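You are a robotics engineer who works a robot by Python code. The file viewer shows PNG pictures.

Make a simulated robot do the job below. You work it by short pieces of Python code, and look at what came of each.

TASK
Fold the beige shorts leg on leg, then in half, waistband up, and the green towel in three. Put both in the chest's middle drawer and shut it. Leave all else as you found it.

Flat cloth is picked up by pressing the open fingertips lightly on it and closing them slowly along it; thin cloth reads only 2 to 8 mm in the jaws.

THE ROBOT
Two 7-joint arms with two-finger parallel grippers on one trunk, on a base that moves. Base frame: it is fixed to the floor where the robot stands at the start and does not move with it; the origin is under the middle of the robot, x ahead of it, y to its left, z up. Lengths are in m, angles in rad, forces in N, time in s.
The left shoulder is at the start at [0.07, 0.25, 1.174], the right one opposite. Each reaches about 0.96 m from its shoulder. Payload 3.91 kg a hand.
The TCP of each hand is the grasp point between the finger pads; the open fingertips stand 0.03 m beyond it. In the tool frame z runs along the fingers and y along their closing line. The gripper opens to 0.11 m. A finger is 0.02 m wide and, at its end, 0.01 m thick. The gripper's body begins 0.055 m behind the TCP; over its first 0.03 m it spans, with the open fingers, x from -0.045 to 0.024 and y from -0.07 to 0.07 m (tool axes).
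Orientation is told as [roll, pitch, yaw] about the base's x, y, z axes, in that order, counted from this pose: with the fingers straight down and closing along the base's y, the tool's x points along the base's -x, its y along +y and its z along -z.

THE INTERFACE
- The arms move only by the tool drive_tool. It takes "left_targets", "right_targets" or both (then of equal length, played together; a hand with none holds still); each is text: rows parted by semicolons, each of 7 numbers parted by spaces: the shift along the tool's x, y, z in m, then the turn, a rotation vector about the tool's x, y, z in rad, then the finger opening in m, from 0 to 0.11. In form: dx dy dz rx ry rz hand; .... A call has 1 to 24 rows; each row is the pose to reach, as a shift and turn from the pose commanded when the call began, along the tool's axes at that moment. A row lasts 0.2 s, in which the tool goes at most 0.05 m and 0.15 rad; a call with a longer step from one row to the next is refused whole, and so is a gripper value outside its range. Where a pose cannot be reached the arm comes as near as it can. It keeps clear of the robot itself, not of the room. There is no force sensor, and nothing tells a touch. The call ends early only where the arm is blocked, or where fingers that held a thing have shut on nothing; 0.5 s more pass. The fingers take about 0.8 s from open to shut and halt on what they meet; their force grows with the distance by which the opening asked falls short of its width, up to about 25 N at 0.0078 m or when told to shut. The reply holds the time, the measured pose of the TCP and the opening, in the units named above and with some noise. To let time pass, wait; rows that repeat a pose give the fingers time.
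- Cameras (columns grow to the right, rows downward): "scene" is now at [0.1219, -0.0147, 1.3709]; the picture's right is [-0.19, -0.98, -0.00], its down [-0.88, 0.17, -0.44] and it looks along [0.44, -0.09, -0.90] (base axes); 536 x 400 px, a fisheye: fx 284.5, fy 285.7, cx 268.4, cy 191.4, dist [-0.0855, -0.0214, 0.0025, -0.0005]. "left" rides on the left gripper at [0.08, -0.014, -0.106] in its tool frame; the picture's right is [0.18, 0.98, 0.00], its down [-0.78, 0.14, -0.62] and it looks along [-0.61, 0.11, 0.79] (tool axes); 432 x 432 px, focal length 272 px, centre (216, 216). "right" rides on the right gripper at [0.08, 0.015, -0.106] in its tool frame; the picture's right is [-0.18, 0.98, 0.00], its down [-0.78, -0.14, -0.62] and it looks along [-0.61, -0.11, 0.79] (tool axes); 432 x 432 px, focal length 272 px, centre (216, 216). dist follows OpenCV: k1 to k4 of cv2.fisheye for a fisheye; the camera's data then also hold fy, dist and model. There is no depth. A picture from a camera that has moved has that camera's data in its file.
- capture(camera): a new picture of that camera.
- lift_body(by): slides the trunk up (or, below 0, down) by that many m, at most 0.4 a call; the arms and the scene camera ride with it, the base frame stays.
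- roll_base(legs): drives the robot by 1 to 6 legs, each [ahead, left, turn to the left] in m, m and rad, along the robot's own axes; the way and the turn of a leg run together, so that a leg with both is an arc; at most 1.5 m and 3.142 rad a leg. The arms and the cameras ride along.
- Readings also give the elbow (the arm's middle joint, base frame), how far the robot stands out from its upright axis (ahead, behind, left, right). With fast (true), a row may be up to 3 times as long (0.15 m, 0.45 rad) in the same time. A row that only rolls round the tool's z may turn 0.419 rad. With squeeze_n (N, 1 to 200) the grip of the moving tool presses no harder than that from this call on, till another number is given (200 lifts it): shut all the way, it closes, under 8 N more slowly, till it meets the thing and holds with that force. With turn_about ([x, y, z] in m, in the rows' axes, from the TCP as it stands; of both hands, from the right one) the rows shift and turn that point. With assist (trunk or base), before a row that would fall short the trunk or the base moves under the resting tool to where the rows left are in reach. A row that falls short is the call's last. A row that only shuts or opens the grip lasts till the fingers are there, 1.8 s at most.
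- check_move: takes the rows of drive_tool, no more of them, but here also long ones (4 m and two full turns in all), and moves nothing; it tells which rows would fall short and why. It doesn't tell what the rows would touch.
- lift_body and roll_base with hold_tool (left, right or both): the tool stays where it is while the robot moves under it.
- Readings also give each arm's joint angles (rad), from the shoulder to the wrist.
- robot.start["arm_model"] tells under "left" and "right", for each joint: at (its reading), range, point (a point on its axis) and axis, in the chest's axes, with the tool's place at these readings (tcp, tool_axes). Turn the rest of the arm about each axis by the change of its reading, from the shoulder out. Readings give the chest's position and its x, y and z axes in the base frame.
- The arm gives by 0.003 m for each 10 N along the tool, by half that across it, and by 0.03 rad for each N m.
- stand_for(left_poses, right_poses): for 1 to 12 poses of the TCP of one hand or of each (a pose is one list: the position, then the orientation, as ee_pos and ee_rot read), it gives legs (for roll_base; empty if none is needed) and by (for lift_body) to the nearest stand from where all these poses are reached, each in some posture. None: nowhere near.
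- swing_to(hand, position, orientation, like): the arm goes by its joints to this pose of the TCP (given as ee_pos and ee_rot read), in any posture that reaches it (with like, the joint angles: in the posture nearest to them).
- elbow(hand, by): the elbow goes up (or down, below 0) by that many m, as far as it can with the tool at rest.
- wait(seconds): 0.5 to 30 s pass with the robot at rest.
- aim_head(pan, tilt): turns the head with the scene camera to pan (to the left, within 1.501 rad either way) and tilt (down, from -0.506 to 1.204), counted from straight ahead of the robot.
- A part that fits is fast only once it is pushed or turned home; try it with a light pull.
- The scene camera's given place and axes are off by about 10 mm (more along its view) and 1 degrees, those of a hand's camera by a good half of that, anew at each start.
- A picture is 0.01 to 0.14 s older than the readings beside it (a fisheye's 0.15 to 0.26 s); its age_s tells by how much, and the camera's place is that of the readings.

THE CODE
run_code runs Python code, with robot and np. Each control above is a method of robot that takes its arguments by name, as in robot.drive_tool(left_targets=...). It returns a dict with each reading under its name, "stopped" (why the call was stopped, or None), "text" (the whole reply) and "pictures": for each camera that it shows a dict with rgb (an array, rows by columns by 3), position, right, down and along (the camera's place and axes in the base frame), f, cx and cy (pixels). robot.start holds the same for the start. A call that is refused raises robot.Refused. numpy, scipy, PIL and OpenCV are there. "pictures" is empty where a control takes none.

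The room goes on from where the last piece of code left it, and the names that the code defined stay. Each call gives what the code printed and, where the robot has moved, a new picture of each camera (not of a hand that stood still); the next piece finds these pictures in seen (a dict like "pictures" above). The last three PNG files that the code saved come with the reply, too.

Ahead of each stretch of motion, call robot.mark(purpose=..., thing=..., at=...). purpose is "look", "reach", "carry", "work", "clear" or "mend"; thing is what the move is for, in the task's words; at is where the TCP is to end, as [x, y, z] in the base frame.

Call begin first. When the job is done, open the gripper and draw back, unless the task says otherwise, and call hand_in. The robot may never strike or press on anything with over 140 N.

Request:
begin()

```text
The code runs in /workdir/runs/start0.
clock: 0.0
left_ee_pos: [0.3197, 0.1267, 0.7335]
left_ee_rot: [0.0, 0.003, -0.003]
left_finger_gap: 0.1099
left_joint angles: [-0.281, -0.134, -0.311, 2.239, -0.229, -1.997, 0.166]
left_elbow: [-0.022, 0.1901, 0.7889]
right_ee_pos: [0.6437, -0.2291, 0.995]
right_ee_rot: [-0.002, 0.01, 0.005]
right_finger_gap: 0.1099
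right_joint angles: [1.468, 0.702, -1.386, 1.573, -1.648, 1.696, -2.286]
right_elbow: [0.3871, -0.4929, 1.145]
trunk travel left (down, up): [-0.609, 0.331]
robot x, y, heading: [0.0009, 0.0008, 0.002]
stands out: [0.7, 0.29, 0.32, 0.57]
chest position: [0.0032, -0.0013, 1.1742]
chest axes: [[1.0, 0.0, -0.0028], [0.0, 1.0, 0.001], [0.0028, -0.001, 1.0]]
head pan, tilt: [-0.194, 1.108]
at 0 s; pictures: scene, right, left
```

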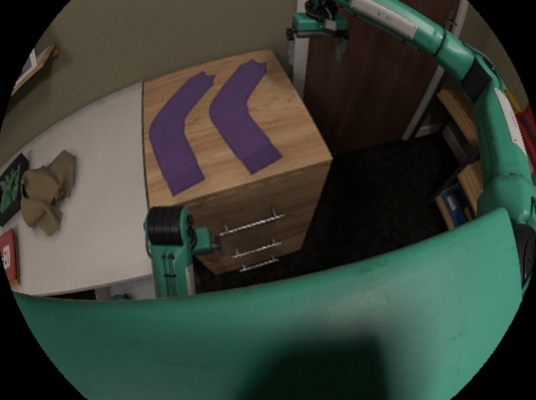

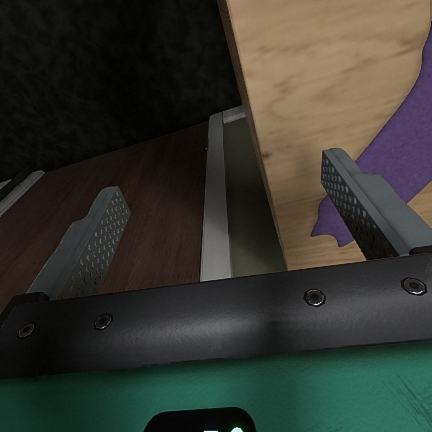

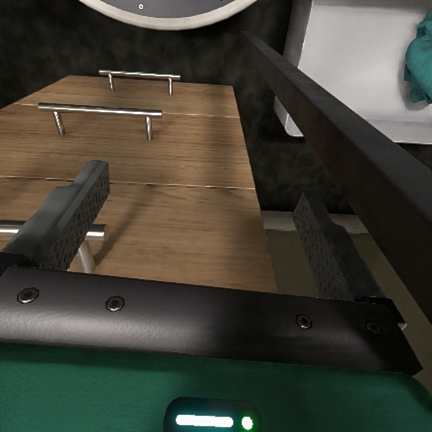

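```python
from PIL import Image
import json, cv2
s=robot.start
print(s.keys())
for k,v in s.items():
    if k not in('pictures','text'): print(k,v)
for k,p in s['pictures'].items():
    print(k,{a:b for a,b in p.items() if a!='rgb'})
im=Image.fromarray(s['pictures']['scene']['rgb']); im.resize((1608,1200),Image.LANCZOS).save('s.png')
print([m for m in dir(robot) if not m.startswith('_')])
```

```text
dict_keys(['stopped', 'text', 'clock', 'left_ee_pos', 'left_ee_rot', 'left_finger_gap', 'left_joint angles', 'left_elbow', 'right_ee_pos', 'right_ee_rot', 'right_finger_gap', 'right_joint angles', 'right_elbow', 'trunk travel left (down, up)', 'robot x, y, heading', 'stands out', 'chest position', 'chest axes', 'head pan, tilt', 'pictures', 'arm_model'])
stopped None
clock 0.0
left_ee_pos [0.3197, 0.1267, 0.7335]
left_ee_rot [0.0, 0.003, -0.003]
left_finger_gap 0.1099
left_joint angles [-0.281, -0.134, -0.311, 2.239, -0.229, -1.997, 0.166]
left_elbow [-0.022, 0.1901, 0.7889]
right_ee_pos [0.6437, -0.2291, 0.995]
right_ee_rot [-0.002, 0.01, 0.005]
right_finger_gap 0.1099
right_joint angles [1.468, 0.702, -1.386, 1.573, -1.648, 1.696, -2.286]
right_elbow [0.3871, -0.4929, 1.145]
trunk travel left (down, up) [-0.609, 0.331]
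robot x, y, heading [0.0009, 0.0008, 0.002]
stands out [0.7, 0.29, 0.32, 0.57]
chest position [0.0032, -0.0013, 1.1742]
chest axes [[1.0, 0.0, -0.0028], [0.0, 1.0, 0.001], [0.0028, -0.001, 1.0]]
head pan, tilt [-0.194, 1.108]
arm_model {'left': {'at': [-0.28187, -0.13526, -0.30997, 2.23961, -0.22951, -1.99701, 0.16598], 'range': [[-1.15192, 2.96706], [-0.40143, 2.56563], [-2.56563, 2.56563], [0.03491, 2.51327], [-2.86234, 2.86234], [-2.00713, 2.00713], [-3.00197, 3.00197]], 'point': [[0.0667, 0.1756, 0.0003], [0.0667, 0.2512, 0.0003], [0.0339, 0.2349, -0.114], [-0.024, 0.1908, -0.3851], [0.0894, 0.1668, -0.3536], [0.3149, 0.1283, -0.2489], [0.3151, 0.1282, -0.3039]], 'axis': [[0.0, -1.0, 0.001], [0.9613, -0.0003, -0.2754], [0.2729, 0.1357, 0.9524], [-0.2578, -0.9435, 0.2083], [-0.8964, 0.1531, -0.4161], [-0.169, -0.9856, 0.0015], [-0.0026, 0.002, 1.0]], 'slides': [False, False, False, False, False, False, False], 'tcp': [0.3154, 0.1279, -0.4389], 'tool_axes': [[-1.0, 0.0038, -0.0026], [0.0038, 1.0, -0.002], [0.0026, -0.002, -1.0]]}, 'right': {'at': [1.46712, 0.7011, -1.38509, 1.57289, -1.64707, 1.69594, -2.28638], 'range': [[-1.15192, 2.96706], [-0.40143, 2.56563], [-2.56563, 2.56563], [0.03491, 2.51327], [-2.86234, 2.86234], [-2.00713, 2.00713], [-3.00197, 3.00197]], 'point': [[0.0667, -0.1732, 0.0007], [0.0667, -0.2488, 0.0008], [0.1579, -0.3263, -0.0084], [0.3838, -0.4919, -0.0274], [0.4757, -0.4157, -0.0148], [0.6387, -0.2264, 0.0152], [0.6385, -0.2266, -0.0398]], 'axis': [[0.0, -1.0, 0.001], [-0.1007, -0.001, -0.9949], [0.7602, -0.6451, -0.0763], [-0.0195, -0.1401, 0.9899], [0.6478, 0.7524, 0.1192], [-0.7578, 0.6524, 0.0005], [-0.004, -0.0039, -1.0]], 'slides': [False, False, False, False, False, False, False], 'tcp': [0.6379, -0.2271, -0.1748], 'tool_axes': [[-1.0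, -0.0048, 0.004], [-0.0048, 1.0, -0.0039], [-0.004, -0.0039, -1.0]]}}
scene {'position': array([ 0.1219, -0.0147,  1.3709]), 'right': array([-1.928e-01, -9.812e-01, -4.000e-04]), 'down': array([-0.8795,  0.173 , -0.4434]), 'along': array([ 0.4351, -0.0851, -0.8963]), 'f': 284.5, 'cx': 268.4, 'cy': 191.4, 'fy': 285.7, 'dist': array([-0.0855, -0.0214,  0.0025, -0.0005]), 'model': 'fisheye', 'age_s': 0.211}
right {'position': array([ 0.5654, -0.2146,  1.1011]), 'right': array([ 0.1737,  0.9848, -0.0041]), 'down': array([ 0.7823, -0.1355,  0.6081]), 'along': array([ 0.5983, -0.1088, -0.7939]), 'f': 271.6, 'cx': 216.0, 'cy': 216.0, 'age_s': 0.038}
left {'position': array([0.2405, 0.1116, 0.8388]), 'right': array([-0.1743,  0.9847,  0.    ]), 'down': array([0.778 , 0.1377, 0.6129]), 'along': array([ 0.6035,  0.1069, -0.7902]), 'f': 271.6, 'cx': 216.0, 'cy': 216.0, 'age_s': 0.028}
['Refused', 'start']
at 0 s; pictures: s.png
```

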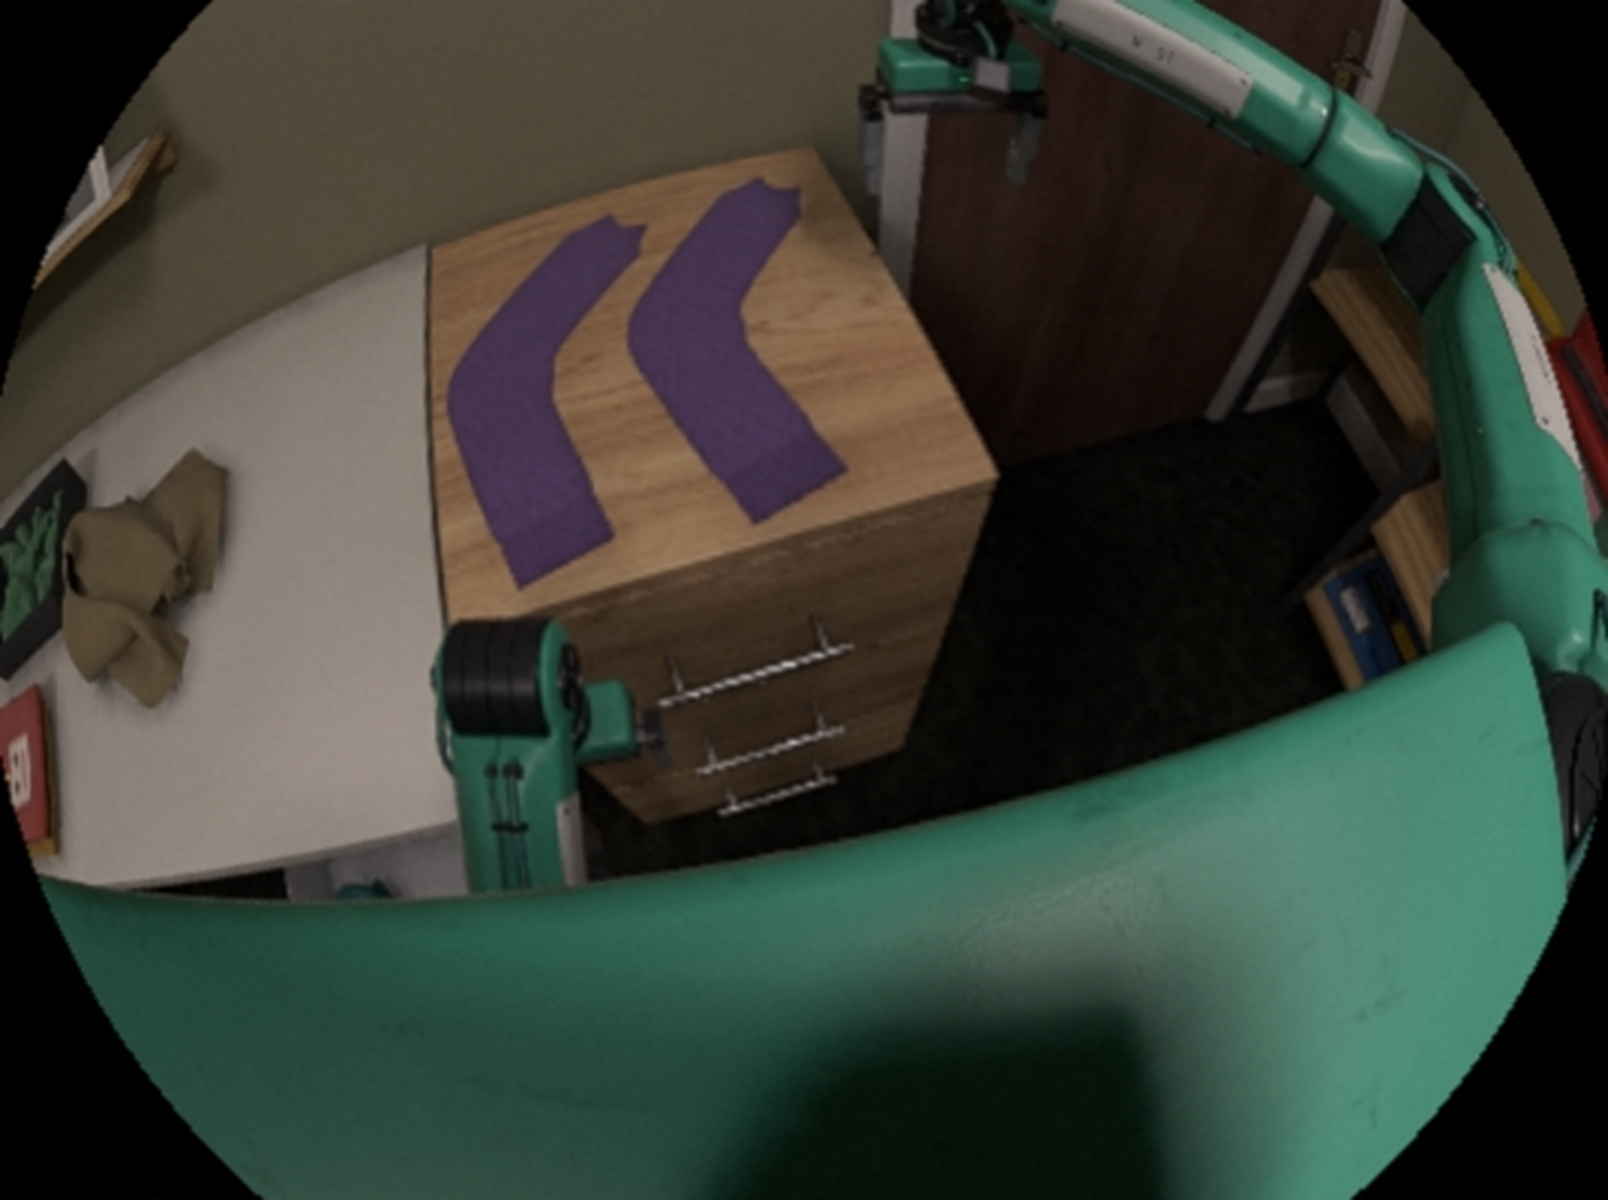

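```python
from scipy.spatial.transform import Rotation as Rot
def ray(p,u,v):
    if p.get('model')=='fisheye':
        K=np.array([[p['f'],0,p['cx']],[0,p['fy'],p['cy']],[0,0,1.]])
        x=(u-p['cx'])/p['f']; y=(v-p['cy'])/p['fy']; td=np.hypot(x,y); k=p['dist']; t=td
        for i in range(30):
            f=t*(1+k[0]*t**2+k[1]*t**4+k[2]*t**6+k[3]*t**8)-td
            t-=f/(1+3*k[0]*t**2+5*k[1]*t**4+7*k[2]*t**6+9*k[3]*t**8)
        d=np.array([np.sin(t)*x/max(td,1e-9),np.sin(t)*y/max(td,1e-9),np.cos(t)])
    else:
        d=np.array([(u-p['cx'])/p['f'],(v-p['cy'])/p['f'],1.])
    w=d[0]*np.array(p['right'])+d[1]*np.array(p['down'])+d[2]*np.array(p['along'])
    return w/np.linalg.norm(w)
def onz(p,u,v,z):
    d=ray(p,u,v); o=np.array(p['position']); return o+d*(z-o[2])/d[2]
def proj(p,P):
    P=np.asarray(P,float)-np.array(p['position'])
    x=P@np.array(p['right']); y=P@np.array(p['down']); z=P@np.array(p['along'])
    if p.get('model')=='fisheye':
        r=np.hypot(x,y); t=np.arctan2(r,z); k=p['dist']
        td=t*(1+k[0]*t**2+k[1]*t**4+k[2]*t**6+k[3]*t**8)
        td=np.where(t<1.4,td,9)
        return np.stack([p['cx']+p['f']*td*x/np.maximum(r,1e-9),p['cy']+p['fy']*td*y/np.maximum(r,1e-9)],-1)
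    z=np.where(z>1e-3,z,1e-6)
    return np.stack([p['cx']+p['f']*x/z,p['cy']+p['f']*y/z],-1)
def tri(obs):
    A=np.zeros((3,3));b=np.zeros(3)
    for p,u,v in obs:
        d=ray(p,u,v);M=np.eye(3)-np.outer(d,d);A+=M;b+=M@np.array(p['position'])
    X=np.linalg.solve(A,b)
    return X,[np.round(proj(p,X)-[u,v],1) for p,u,v in obs]
def big(p,name,s=3,box=None,gain=1.0):
    im=Image.fromarray(np.clip(p['rgb'].astype(float)*gain,0,255).astype(np.uint8))
    if box: im=im.crop(box)
    im.resize((im.width*s,im.height*s),Image.BICUBIC).save(name)
def ortho(p,z,x0,x1,y0,y1,name=None,res=0.001,gain=1.3,grid=0.05):
    # top view: up = +x, left = +y
    xs=np.arange(x1,x0,-res); ys=np.arange(y1,y0,-res)
    X,Y=np.meshgrid(xs,ys,indexing='ij')
    uv=proj(p,np.stack([X,Y,np.full_like(X,z)],-1)).astype(np.float32)
    im=cv2.remap(p['rgb'],uv[...,0],uv[...,1],cv2.INTER_CUBIC)
    im=np.clip(im.astype(float)*gain,0,255).astype(np.uint8)
    if grid:
        ov=im.copy()
        for gx in np.arange(np.ceil(x0/grid)*grid,x1,grid):
            r=int(round((x1-gx)/res)); cv2.line(ov,(0,r),(im.shape[1],r),(0,255,255),1)
        for gy in np.arange(np.ceil(y0/grid)*grid,y1,grid):
            c=int(round((y1-gy)/res)); cv2.line(ov,(c,0),(c,im.shape[0]),(0,255,255),1)
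        im=cv2.addWeighted(ov,0.25,im,0.75,0)
        for gx in np.arange(np.ceil(x0/grid)*grid,x1,grid):
            r=int(round((x1-gx)/res)); cv2.putText(im,'%.2f'%gx,(2,r-2),0,0.4,(255,255,0),1)
        for gy in np.arange(np.ceil(y0/grid)*grid,y1,grid):
            c=int(round((y1-gy)/res)); cv2.putText(im,'%.2f'%gy,(c+2,12),0,0.4,(255,255,0),1)
    if name: Image.fromarray(im).save(name)
    return im
P0=robot.start['pictures']
robot.mark(purpose="look",thing="beige shorts and green towel",at=[0.3197,0.1267,0.7335])
r=robot.aim_head(pan=0.95,tilt=0.8)
print(r['text'])
S1=robot.capture(camera='scene')['pictures']['scene']
big(S1,'s.png')
```

```text
clock: 1.8
left_ee_pos: [0.3194, 0.1263, 0.7335]
left_ee_rot: [0.0, 0.003, -0.003]
left_finger_gap: 0.1099
left_joint angles: [-0.281, -0.136, -0.311, 2.239, -0.23, -1.998, 0.168]
left_elbow: [-0.022, 0.1901, 0.7889]
right_ee_pos: [0.644, -0.2289, 0.9948]
right_ee_rot: [-0.002, 0.01, 0.005]
right_finger_gap: 0.1099
right_joint angles: [1.466, 0.7, -1.386, 1.571, -1.646, 1.696, -2.288]
right_elbow: [0.3871, -0.4929, 1.145]
trunk travel left (down, up): [-0.609, 0.331]
robot x, y, heading: [0.0009, 0.0008, 0.002]
stands out: [0.7, 0.29, 0.32, 0.57]
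chest position: [0.0032, -0.0012, 1.1742]
chest axes: [[1.0, 0.0, -0.0028], [0.0, 1.0, 0.001], [0.0028, -0.001, 1.0]]
head pan, tilt: [0.951, 0.798]
at 2 s; pictures: scene, s.png
```

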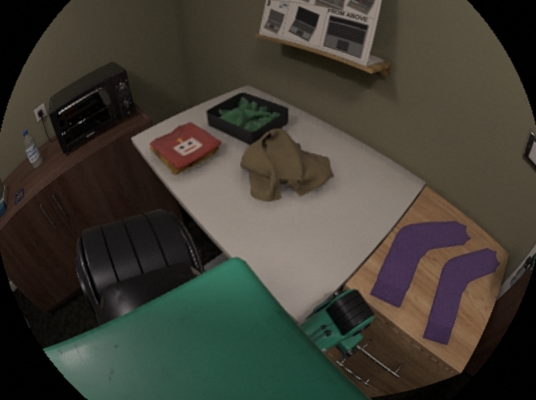

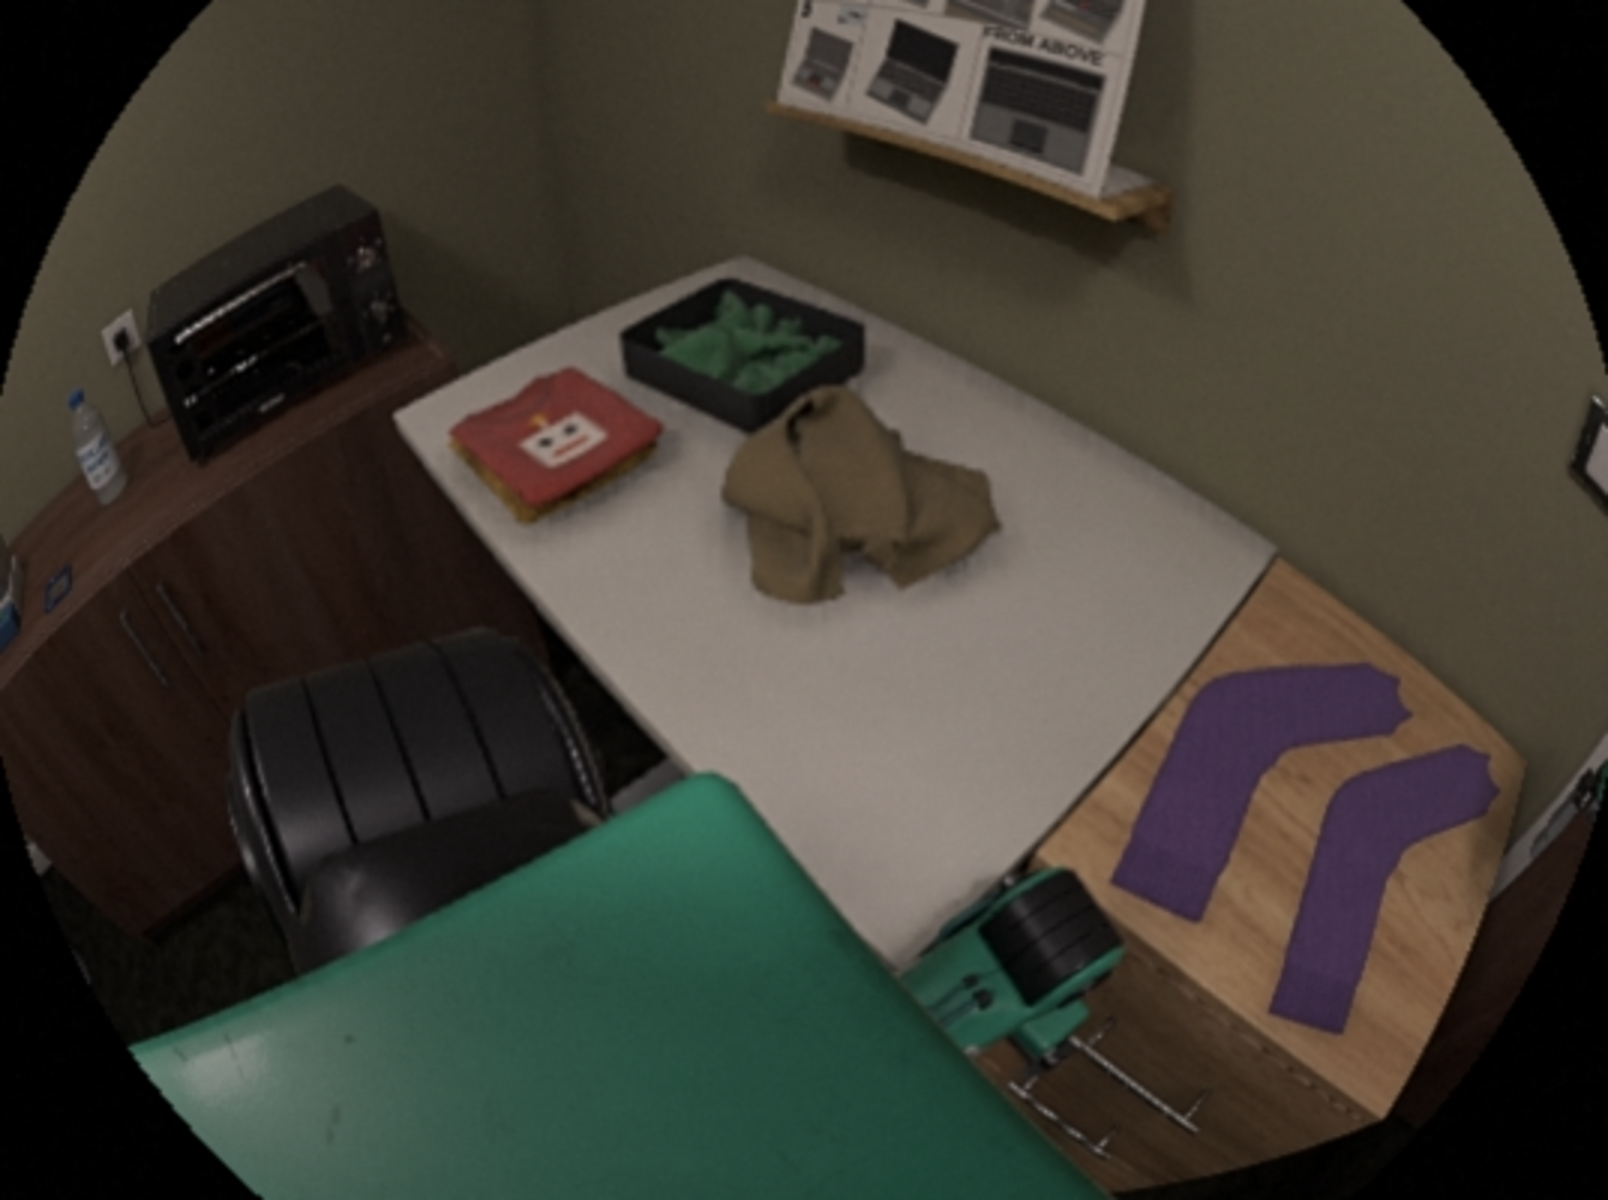

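```python
big(P0['right'],'r.png',3); big(P0['left'],'l.png',3)
S0=P0['scene']
print(tri([(S0,801/3,187/3),(P0['right'],311,236),(S1,1499/3,790/3)]))
print(tri([(S0,761/3,178/3),(P0['right'],343,247),(S1,1488/3,755/3)]))
print('mid handle L',tri([(S0,698/3,772/3),(P0['left'],161,114)]))
print('mid handle R',tri([(S0,843/3,730/3),(P0['left'],39,106)]))
print('low handle L',tri([(S0,720/3,813/3),(P0['left'],180,78)]))
print('low handle R',tri([(S0,835/3,779/3),(P0['left'],99,72)]))
print('top handle L',tri([(S0,659/3,704/3),(P0['left'],108,232)]))
```

```text
(array([ 0.7879593 , -0.14400979,  0.86329466]), [array([ 0.9, -2.3]), array([-0.7, -2.8]), array([-1.3,  0.2])])
(array([ 0.80841248, -0.10739274,  0.86670846]), [array([ 0.8, -2.5]), array([-0.7, -2.9]), array([-1.3,  0.4])])
mid handle L (array([0.34852851, 0.06074049, 0.49734106]), [array([-1.3, -2.2]), array([-1.8, -7. ])])
mid handle R (array([ 0.37637743, -0.10302808,  0.46311022]), [array([-1.2, -2.5]), array([-2.3, -7.6])])
low handle L (array([0.35436429, 0.06002216, 0.24175568]), [array([-0.8, -2.6]), array([ 0.1, -6.4])])
low handle R (array([ 0.37489277, -0.10229881,  0.22849086]), [array([-0.8, -2.5]), array([-0.6, -6.2])])
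top handle L (array([0.34924598, 0.06536217, 0.72056265]), [array([-1.6, -1. ]), array([-5.6, -5.8])])
at 2 s; pictures: r.png, l.png
```

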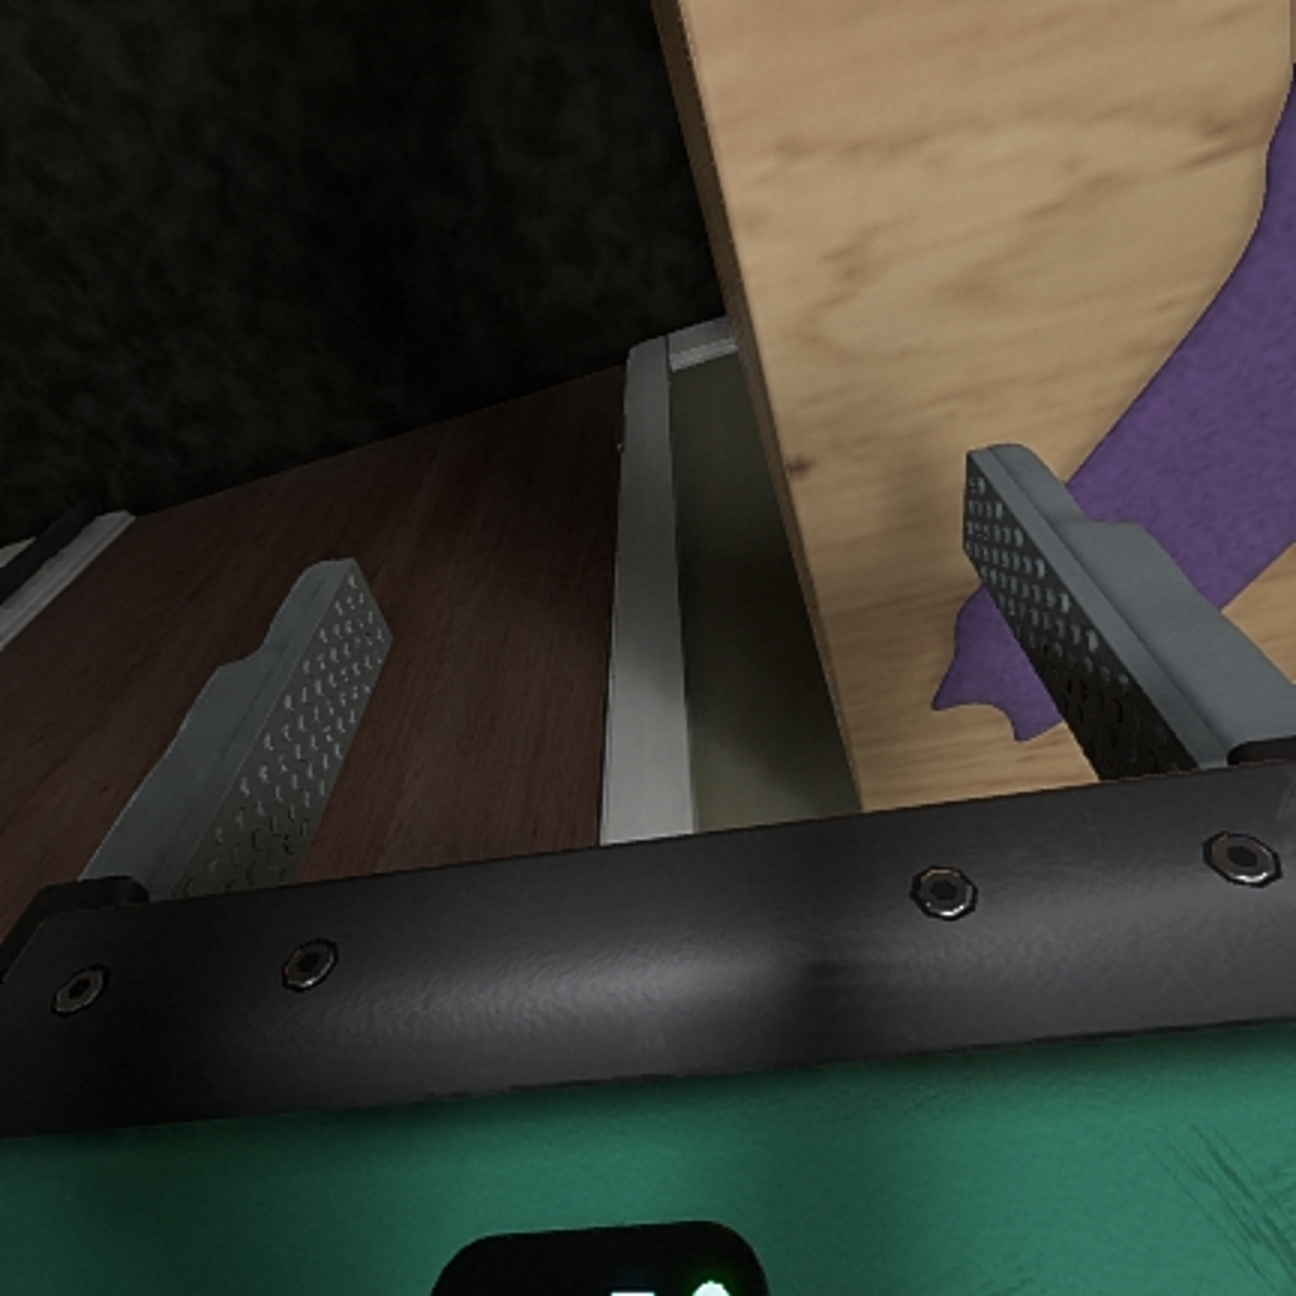

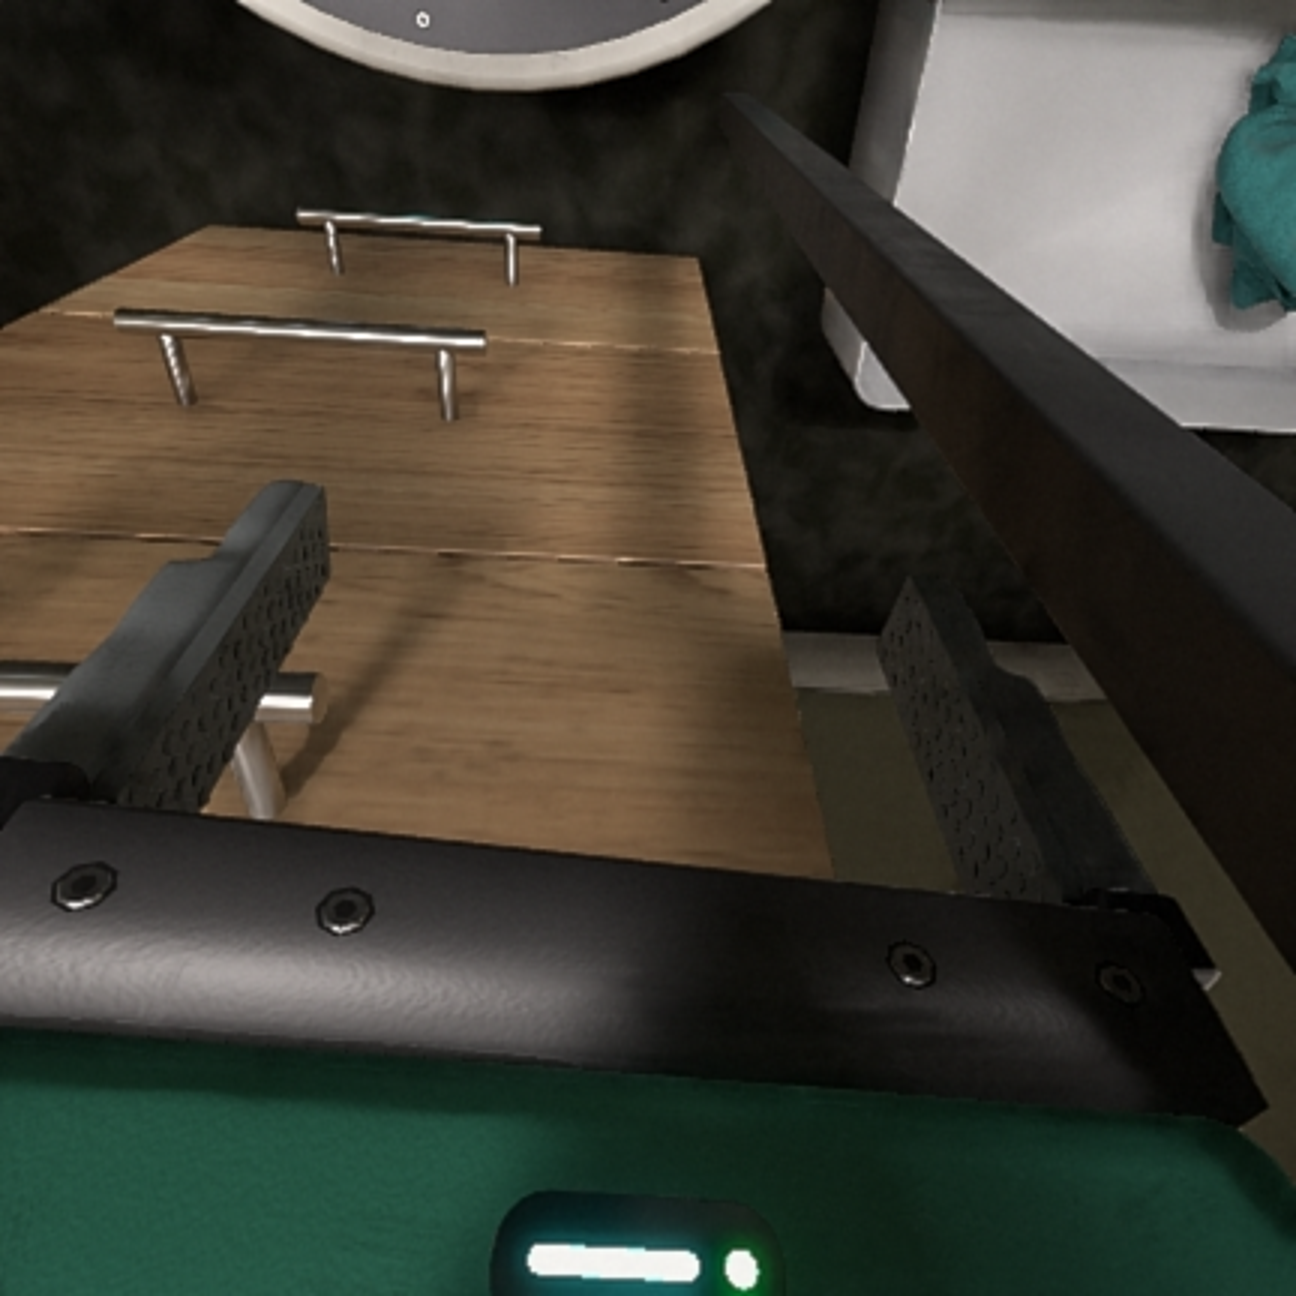

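```python
ortho(S1,0.85,-0.5,1.1,-0.4,1.8,'o1.png',res=0.002,grid=0.1)
ortho(S0,0.85,-0.3,1.1,-0.8,1.4,'o0.png',res=0.002,grid=0.1)
L=P0['left']
print('leg foot',onz(L,245,32,0.0),'chest base corner',onz(L,233,86,0.05),onz(L,70,75,0.05))
print('basket',onz(L,290,135,0.2))
print('base front',onz(L,170,29,0.25),onz(L,170,29,0.15))
```

```text
leg foot [0.28073444 0.19423573 0.        ] chest base corner [0.40080209 0.18630787 0.05      ] [ 0.44923207 -0.23990415  0.05      ]
basket [0.4532077  0.33096428 0.2       ]
base front [0.28778991 0.03646513 0.25      ] [0.29582148 0.02370445 0.15      ]
at 2 s; pictures: o1.png, o0.png
```

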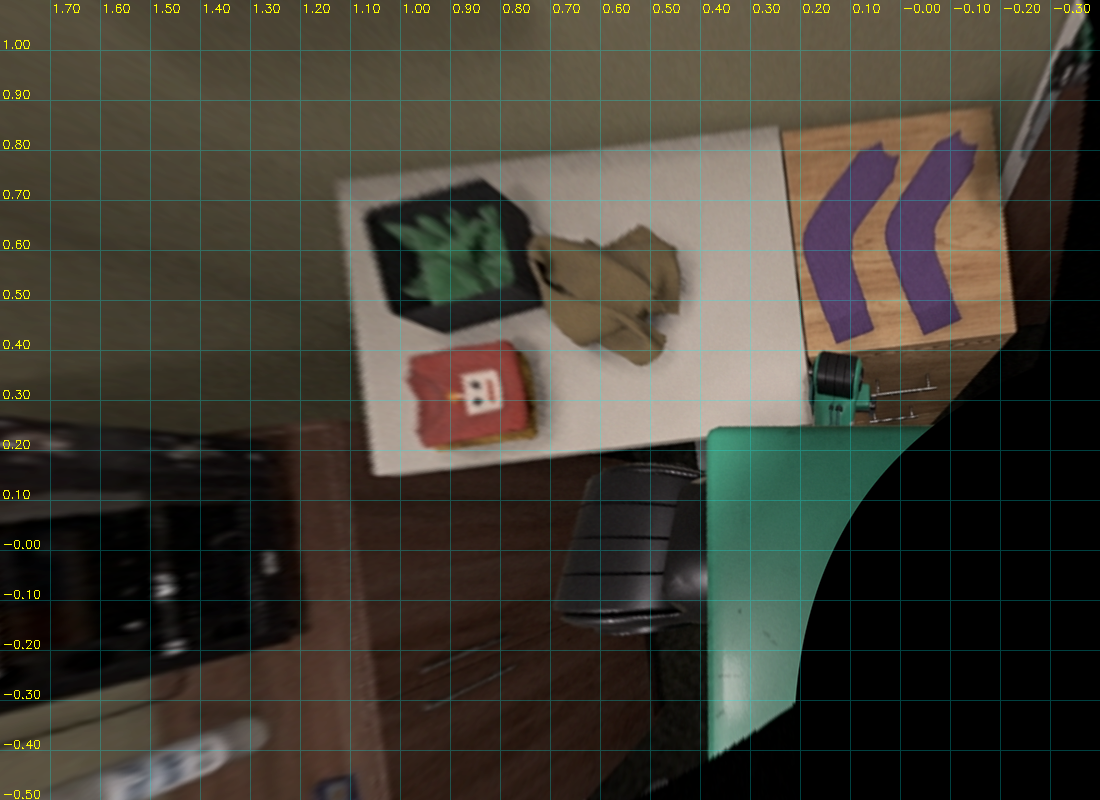

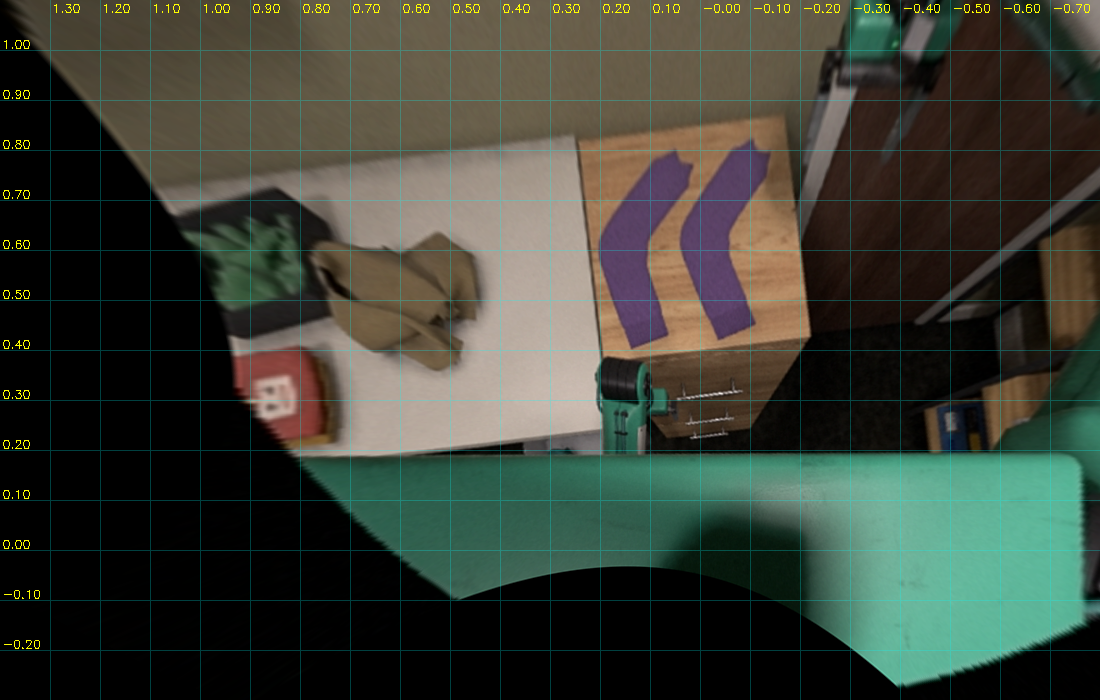

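```python
from scipy.spatial.transform import Slerp
R0=np.diag([-1.,1.,-1.])
def RR(roll=0,pitch=0,yaw=0): return Rot.from_euler('xyz',[roll,pitch,yaw]).as_matrix()@R0
def rpy(R): return Rot.from_matrix(R@R0.T).as_euler('xyz')
CMD={}; LAST={}
def sync(r,hands=('left','right')):
    LAST.update({k:v for k,v in r.items() if k!='pictures'})
    for h in hands:
        g=CMD[h][2] if h in CMD else 0.11
        CMD[h]=[np.array(r[h+'_ee_pos']),RR(*r[h+'_ee_rot']),g]
def show(r):
    print('t',r['clock'],'stopped',r['stopped'],'base',r['robot x, y, heading'],'chest z',r['chest position'][2])
    for h in('left','right'):
        print(' ',h,r[h+'_ee_pos'],r[h+'_ee_rot'],'gap',r[h+'_finger_gap'],'err mm',np.round((np.array(r[h+'_ee_pos'])-CMD[h][0])*1000,1),'q',r[h+'_joint angles'])
def plan(ways,step=0.04,rstep=0.13,smooth=1):
    # ways: {hand:[(pos,R,grip) ...]} same count; None keeps the value
    W={}
    for h,ws in ways.items():
        cur=list(CMD[h]); L=[cur]
        for w in ws:
            w=list(w)+[None]*(3-len(w))
            cur=[cur[0] if w[0] is None else np.array(w[0],float),cur[1] if w[1] is None else w[1],cur[2] if w[2] is None else w[2]]
            L.append(cur)
        W[h]=L
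    n=len(next(iter(W.values())))-1
    steps=step if hasattr(step,'__len__') else [step]*n
    dur=[]
    for i in range(n):
        d=1e-6
        for h,L in W.items():
            d=max(d,np.linalg.norm(L[i+1][0]-L[i][0])/steps[i],Rot.from_matrix(L[i][1].T@L[i+1][1]).magnitude()/rstep)
        dur.append(d)
    T=np.r_[0,np.cumsum(dur)]; N=int(np.ceil(T[-1]-1e-9)); N=max(N,1)
    ts=np.linspace(0,T[-1],N+1)[1:]
    out={}
    for h,L in W.items():
        P=np.array([l[0] for l in L]); G=np.array([l[2] for l in L]); sl=Slerp(T,Rot.from_matrix([l[1] for l in L]))
        out[h]=[(np.array([np.interp(t,T,P[:,k]) for k in range(3)]),sl(min(t,T[-1])).as_matrix(),float(np.interp(t,T,G))) for t in ts]
    return out
def rows(h,seq,base=None):
    p0,Rb,_=base or CMD[h]
    return '; '.join(' '.join('%.5f'%x for x in [*(Rb.T@(p-p0)),*Rot.from_matrix(Rb.T@R).as_rotvec(),min(0.11,max(0,g))]) for p,R,g in seq)
def chk(ways,**k):
    pl=plan(ways,**k); N=len(next(iter(pl.values())))
    idx=np.unique(np.round(np.linspace(0,N-1,min(N,24))).astype(int))
    r=robot.check_move(**{h+'_targets':rows(h,[s[i] for i in idx]) for h,s in pl.items()})
    print(N,'rows:',r['text']); return r
def play(pl,quiet=False,**kw):
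    N=len(next(iter(pl.values()))); nc=int(np.ceil(N/24)); ed=np.round(np.linspace(0,N,nc+1)).astype(int)
    for a,b in zip(ed[:-1],ed[1:]):
        r=robot.drive_tool(**{h+'_targets':rows(h,s[a:b]) for h,s in pl.items()},**kw)
        for h,s in pl.items(): CMD[h]=list(s[b-1])
        LAST.update({k:v for k,v in r.items() if k!='pictures'})
        bad=any(np.linalg.norm(np.array(r[h+'_ee_pos'])-CMD[h][0])>0.015 for h in pl)
        if r['stopped'] or bad:
            print('!!',r['text']); show(r); sync(r,tuple(pl)); raise RuntimeError('move stopped')
    if not quiet: show(r)
    return r
def go(ways,step=0.04,rstep=0.13,quiet=False,**kw): return play(plan(ways,step,rstep),quiet,**kw)
def cap(c): return robot.capture(camera=c)['pictures'][c]
sync(r)
chk({'left':[([0.31,0.095,0.79],),([0.32,0.09,0.92],),([0.40,0.2,0.98],)]})
print('shelf corner rays',onz(S1,1115/3,215/3,1.25),onz(S1,1115/3,215/3,1.3),onz(S1,770/3,108/3,1.25),onz(S1,770/3,108/3,1.3))
print(tri([(S0,160/3,130/3),(S1,1165/3,185/3)]))
```

```text
9 rows: left hand would fall short: row 1, 2, 3, 4, 5, 6, 7, 8, 9 (row 1: the arm would meet the robot's body; short by 0.031 m and 0.0 rad; another posture of the arm reaches the last pose; with assist the robot looks for a place from which the rows are in reach)
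shelf corner rays [0.47356711 0.3070507  1.25      ] [0.34820216 0.2269718  1.3       ] [0.43601773 0.57697521 1.25      ] [0.32349457 0.40458287 1.3       ]
(array([0.75131271, 0.43758394, 1.18401623]), [array([-0.1, -2. ]), array([-0.9,  2.2])])
at 2 s; pictures: scene
```

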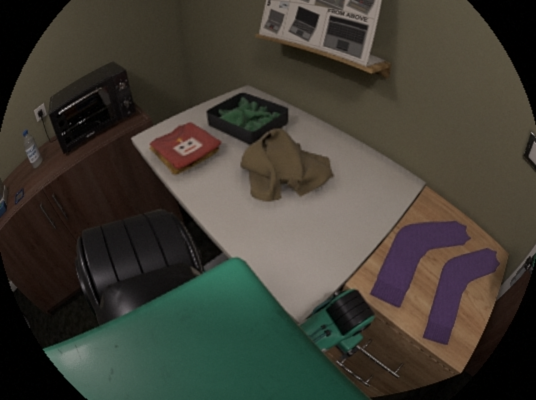

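```python
chk({'left':[([0.32,0.125,0.98],)]})
chk({'left':[([0.33,0.11,0.80],),([0.34,0.11,0.92],),([0.42,0.22,0.98],)]})
chk({'left':[([0.36,0.14,0.80],),([0.42,0.22,0.98],)]})
chk({'left':[([0.42,0.22,0.90],),]})
print(robot.stand_for(left_poses=[[0.45,0.6,0.87,0,0,0.1],[0.5,0.65,1.3,0,0,0.1],[0.58,0.9,0.9,0,0,0.1]],right_poses=[[0.45,0.35,0.87,0,0,0.1],[0.5,0.3,1.3,0,0,0.1],[0.6,0.4,0.9,0,0,0.1]]))
```

```text
7 rows: left hand would fall short: row 1, 2, 3, 4, 5, 6, 7 (row 1: the arm would meet the robot's body; short by 0.029 m and 0.0 rad; another posture of the arm reaches the last pose; with assist the robot looks for a place from which the rows are in reach)
9 rows: left hand would fall short: row 1, 2, 3, 4, 5, 6, 7, 8, 9 (row 1: the arm would meet the robot's body; short by 0.032 m and 0.0 rad; another posture of the arm reaches the last pose; with assist the robot looks for a place from which the rows are in reach)
8 rows: left hand would fall short: row 1, 2, 3, 4, 5, 6, 7, 8 (row 1: the arm would meet the robot's body; short by 0.03 m and 0.0 rad; another posture of the arm reaches the last pose; with assist the robot looks for a place from which the rows are in reach)
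6 rows: left hand would fall short: row 1, 2, 3, 4, 5, 6 (row 1: the arm would meet the robot's body; short by 0.03 m and 0.0 rad; another posture of the arm reaches the last pose; with assist the robot looks for a place from which the rows are in reach)
{'stopped': None, 'text': 'legs: None\nby: None', 'legs': None, 'by': None, 'pictures': {}}
at 2 s; pictures: scene
```

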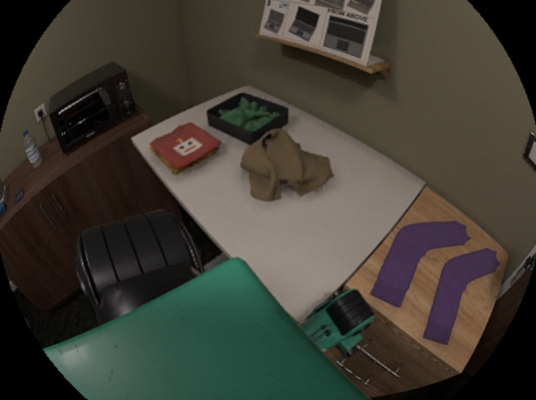

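```python
from scipy.optimize import least_squares
AM=robot.start['arm_model']
def fk(h,q,full=False):
    m=AM[h]; R=np.eye(3); t=np.zeros(3); pts=[]
    for i in range(7):
        a=np.array(m['axis'][i]); a=a/np.linalg.norm(a); p=np.array(m['point'][i])
        pts.append(R@p+t)
        Ri=Rot.from_rotvec(a*(q[i]-m['at'][i])).as_matrix(); ti=p-Ri@p
        t=R@ti+t; R=R@Ri
    P=R@np.array(m['tcp'])+t; RT=R@np.array(m['tool_axes']).T
    return (P,RT,np.array(pts)) if full else (P,RT)
def ik(h,P,R,q0,w=0.002):
    lo,hi=np.array(AM[h]['range']).T
    def f(q):
        p,r=fk(h,q); return np.r_[p-P,0.3*Rot.from_matrix(r@R.T).as_rotvec(),w*(q-q0)]
    s=least_squares(f,np.clip(q0,lo+.011,hi-.011),bounds=(lo+.01,hi-.01))
    return s.x,np.linalg.norm(s.fun[:6])
for h in AM: print(h,np.round(fk(h,np.zeros(7),True)[2],3),np.round(fk(h,np.zeros(7))[1],2))
rng=np.random.default_rng(0)
for h,sg in(('left',1),('right',-1)):
    lo,hi=np.array(AM[h]['range']).T
    sols=[]
    for i in range(30):
        q,e=ik(h,np.array([0.52,0.2*sg,-0.27]),RR(),rng.uniform(lo,hi),w=1e-4)
        if e<1e-3: sols.append(np.r_[q,fk(h,q,True)[2][3]])
    sols=np.array(sorted(sols,key=lambda s:(s[5]>0,s[0])))
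    np.set_printoptions(precision=3,suppress=True,linewidth=170)
    print(h); print(sols)
```

```text
left [[ 0.067  0.176  0.   ]
 [ 0.067  0.251  0.   ]
 [ 0.067  0.251 -0.12 ]
 [ 0.088  0.251 -0.4  ]
 [ 0.068  0.251 -0.518]
 [ 0.069  0.25  -0.77 ]
 [ 0.069  0.25  -0.825]] [[-1. -0.  0.]
 [-0.  1. -0.]
 [-0. -0. -1.]]
right [[ 0.067 -0.173  0.001]
 [ 0.067 -0.249  0.001]
 [ 0.067 -0.249 -0.119]
 [ 0.088 -0.249 -0.399]
 [ 0.068 -0.249 -0.518]
 [ 0.069 -0.25  -0.769]
 [ 0.069 -0.25  -0.824]] [[-1.  0.  0.]
 [ 0.  1. -0.]
 [-0. -0. -1.]]
left
[[-1.108  2.553  0.731  1.959  1.769 -0.924  1.138  0.377  0.462  0.14 ]
 [-1.105  2.556  0.727  1.959  1.771 -0.921  1.138  0.377  0.461  0.141]
 [ 0.79   0.621 -0.788  1.959  1.056 -1.997  0.974  0.314  0.472 -0.224]
 [ 0.79   0.621 -0.788  1.959  1.056 -1.997  0.974  0.314  0.472 -0.224]
 [ 0.79   0.621 -0.788  1.959  1.056 -1.997  0.974  0.314  0.472 -0.224]
 [ 0.79   0.621 -0.788  1.959  1.056 -1.997  0.974  0.314  0.472 -0.224]
 [ 0.881  0.685 -0.916  1.959  1.137 -1.905  1.025  0.322  0.492 -0.193]
 [-1.121  2.542  0.751  1.959 -1.385  0.942 -1.999  0.377  0.466  0.135]
 [-1.107  2.554  0.731  1.959 -1.372  0.924 -2.004  0.377  0.462  0.14 ]
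 [-1.106  2.556  0.728  1.959 -1.37   0.922 -2.004  0.377  0.461  0.14 ]
 [ 1.194  0.797 -1.322  1.958 -1.82   1.646 -2.023  0.341  0.524 -0.103]
 [ 1.217  0.801 -1.351  1.958 -1.809  1.628 -2.018  0.343  0.525 -0.097]
 [ 1.825  0.726 -2.119  1.958 -1.528  1.155 -1.971  0.369  0.504  0.069]]
right
[[-1.1    2.555  0.718  1.959  1.776 -0.913  1.131  0.377 -0.459  0.143]
 [ 0.784  0.623 -0.781  1.959  1.054 -1.997  0.969  0.313 -0.471 -0.224]
 [ 0.784  0.623 -0.781  1.959  1.054 -1.997  0.969  0.313 -0.471 -0.224]
 [ 0.818  0.65  -0.829  1.959  1.087 -1.961  0.99   0.316 -0.479 -0.212]
 [ 1.37   0.82  -1.543  1.959  1.401 -1.512  1.142  0.349 -0.528 -0.055]
 [ 1.558  0.808 -1.778  1.959  1.482 -1.374  1.16   0.357 -0.524 -0.006]
 [ 1.756  0.759 -2.03   1.959  1.576 -1.215  1.167  0.366 -0.511  0.049]
 [ 1.868  0.71  -2.177  1.959  1.639 -1.112  1.163  0.37  -0.497  0.083]
 [ 2.109  0.513 -2.528  1.959  1.856 -0.816  1.099  0.379 -0.435  0.169]
 [ 0.959  0.731 -1.022  1.959 -1.947  1.829 -2.088  0.326 -0.504 -0.167]
 [ 1.753  0.76  -2.026  1.959 -1.567  1.217 -1.974  0.365 -0.511  0.048]
 [ 1.898  0.694 -2.218  1.959 -1.483  1.081 -1.981  0.371 -0.492  0.092]
 [ 2.125  0.492 -2.556  1.959 -1.261  0.79  -2.053  0.379 -0.428  0.176]]
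at 2 s; pictures: none, as the robot has not moved
```

```python
qL=np.array(LAST['left_joint angles'])
qT,e=ik('left',np.array([0.50,0.27,-0.2]),RR(),np.array([1.5,0.8,-1.6,1.96,1.43,-1.45,1.15]))
print(qT,e)
for s in np.linspace(0,1,9):
    p,R,pts=fk('left',qL+(qT-qL)*s,True); print(round(s,2),p,R[:,2],pts[3])
robot.mark(purpose="reach",thing="beige shorts",at=[0.10,0.085,0.88])
r=robot.roll_base(legs=[[-0.21,-0.04,0]]); sync(r); show(r)
r=robot.lift_body(by=0.13); sync(r); show(r)
```

```text
[ 1.551  1.01  -1.579  2.053  1.552 -1.556  1.042] 4.48512045192804e-06
0.0 [ 0.316  0.127 -0.439] [ 0.002 -0.002 -1.   ] [-0.024  0.19  -0.385]
0.12 [ 0.386  0.083 -0.393] [ 0.196 -0.11  -0.974] [ 0.065  0.245 -0.4  ]
0.25 [ 0.426  0.052 -0.354] [ 0.286 -0.19  -0.939] [ 0.154  0.299 -0.388]
0.38 [ 0.449  0.042 -0.328] [ 0.301 -0.216 -0.929] [ 0.233  0.353 -0.349]
0.5 [ 0.466  0.057 -0.311] [ 0.275 -0.18  -0.944] [ 0.296  0.406 -0.29 ]
0.62 [ 0.482  0.096 -0.295] [ 0.226 -0.102 -0.969] [ 0.335  0.455 -0.216]
0.75 [ 0.496  0.151 -0.273] [ 0.16  -0.018 -0.987] [ 0.347  0.502 -0.137]
0.88 [ 0.503  0.212 -0.24 ] [ 0.079  0.028 -0.996] [ 0.333  0.543 -0.064]
1.0 [ 0.5   0.27 -0.2 ] [ 0.  0. -1.] [ 0.296  0.579 -0.004]
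t 3.8 stopped None base [-0.2026, -0.0371, 0.001] chest z 1.174
  left [0.1114, 0.0859, 0.7337] [0.002, 0.003, -0.003] gap 0.1099 err mm [0. 0. 0.] q [-0.283, -0.136, -0.312, 2.239, -0.23, -1.998, 0.168]
  right [0.4353, -0.2697, 0.9959] [0.0, 0.008, 0.005] gap 0.1099 err mm [0. 0. 0.] q [1.468, 0.702, -1.384, 1.573, -1.646, 1.696, -2.286]
t 5.9 stopped None base [-0.2026, -0.0371, 0.001] chest z 1.3044
  left [0.1122, 0.0857, 0.8631] [0.002, 0.005, -0.003] gap 0.1099 err mm [0. 0. 0.] q [-0.283, -0.138, -0.311, 2.239, -0.232, -1.997, 0.166]
  right [0.4361, -0.2696, 1.1244] [0.0, 0.01, 0.005] gap 0.1099 err mm [0. 0. 0.] q [1.466, 0.703, -1.384, 1.574, -1.646, 1.696, -2.286]
at 6 s; pictures: scene, right, left
```

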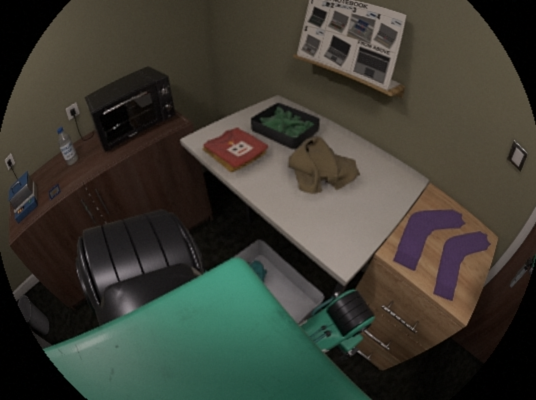

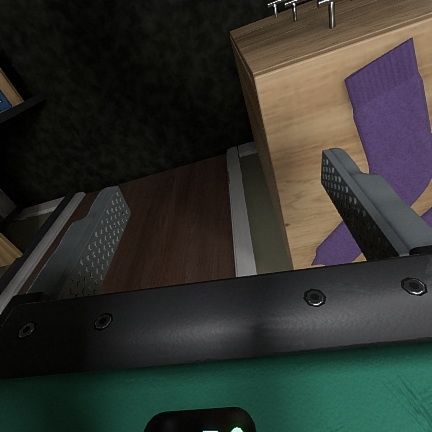

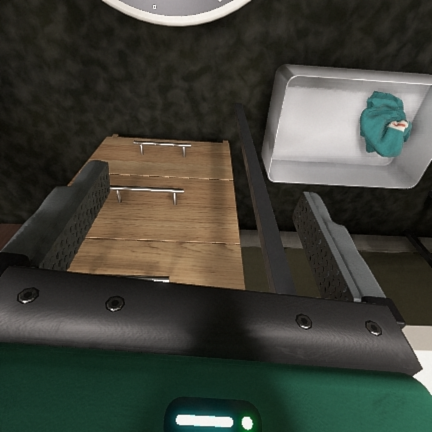

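```python
P2=dict(seen)
L2=P2['left']
print('basket far corner',tri([(L2,270,181),(P0['left'],288,134)]))
for z in(0.1,0.15,0.2,0.25): print(z,onz(L2,280,66,z),onz(L2,431,72,z),onz(P2['scene'],260,241,z),onz(P2['scene'],324,296,z))
robot.mark(purpose="reach",thing="beige shorts",at=[0.30,0.21,1.12])
r=robot.swing_to(hand='left',position=[0.30,0.21,1.12],orientation=[0,0,0],like=list(qT)); sync(r); show(r); print(r['stands out'])
```

```text
basket far corner (array([0.46 , 0.333, 0.175]), [array([0.3, 0.1]), array([-0.4, -0.1])])
0.1 [0.134 0.274 0.1  ] [0.073 0.706 0.1  ] [0.42  0.854 0.1  ] [0.489 0.342 0.1  ]
0.15 [0.128 0.262 0.15 ] [0.071 0.669 0.15 ] [0.401 0.826 0.15 ] [0.468 0.331 0.15 ]
0.2 [0.122 0.251 0.2  ] [0.069 0.633 0.2  ] [0.383 0.797 0.2  ] [0.448 0.32  0.2  ]
0.25 [0.117 0.239 0.25 ] [0.066 0.596 0.25 ] [0.365 0.768 0.25 ] [0.427 0.309 0.25 ]
t 11.2 stopped None base [-0.2026, -0.0371, 0.001] chest z 1.3038
  left [0.2998, 0.21, 1.1193] [0.002, 0.005, -0.003] gap 0.1099 err mm [0. 0. 0.] q [1.541, 0.965, -1.511, 2.056, 1.571, -1.611, 1.087]
  right [0.436, -0.2682, 1.1258] [-0.002, 0.01, 0.005] gap 0.1099 err mm [0. 0. 0.] q [1.468, 0.705, -1.382, 1.581, -1.644, 1.698, -2.283]
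[0.7, 0.29, 0.64, 0.57]
at 11 s; pictures: scene, left
```

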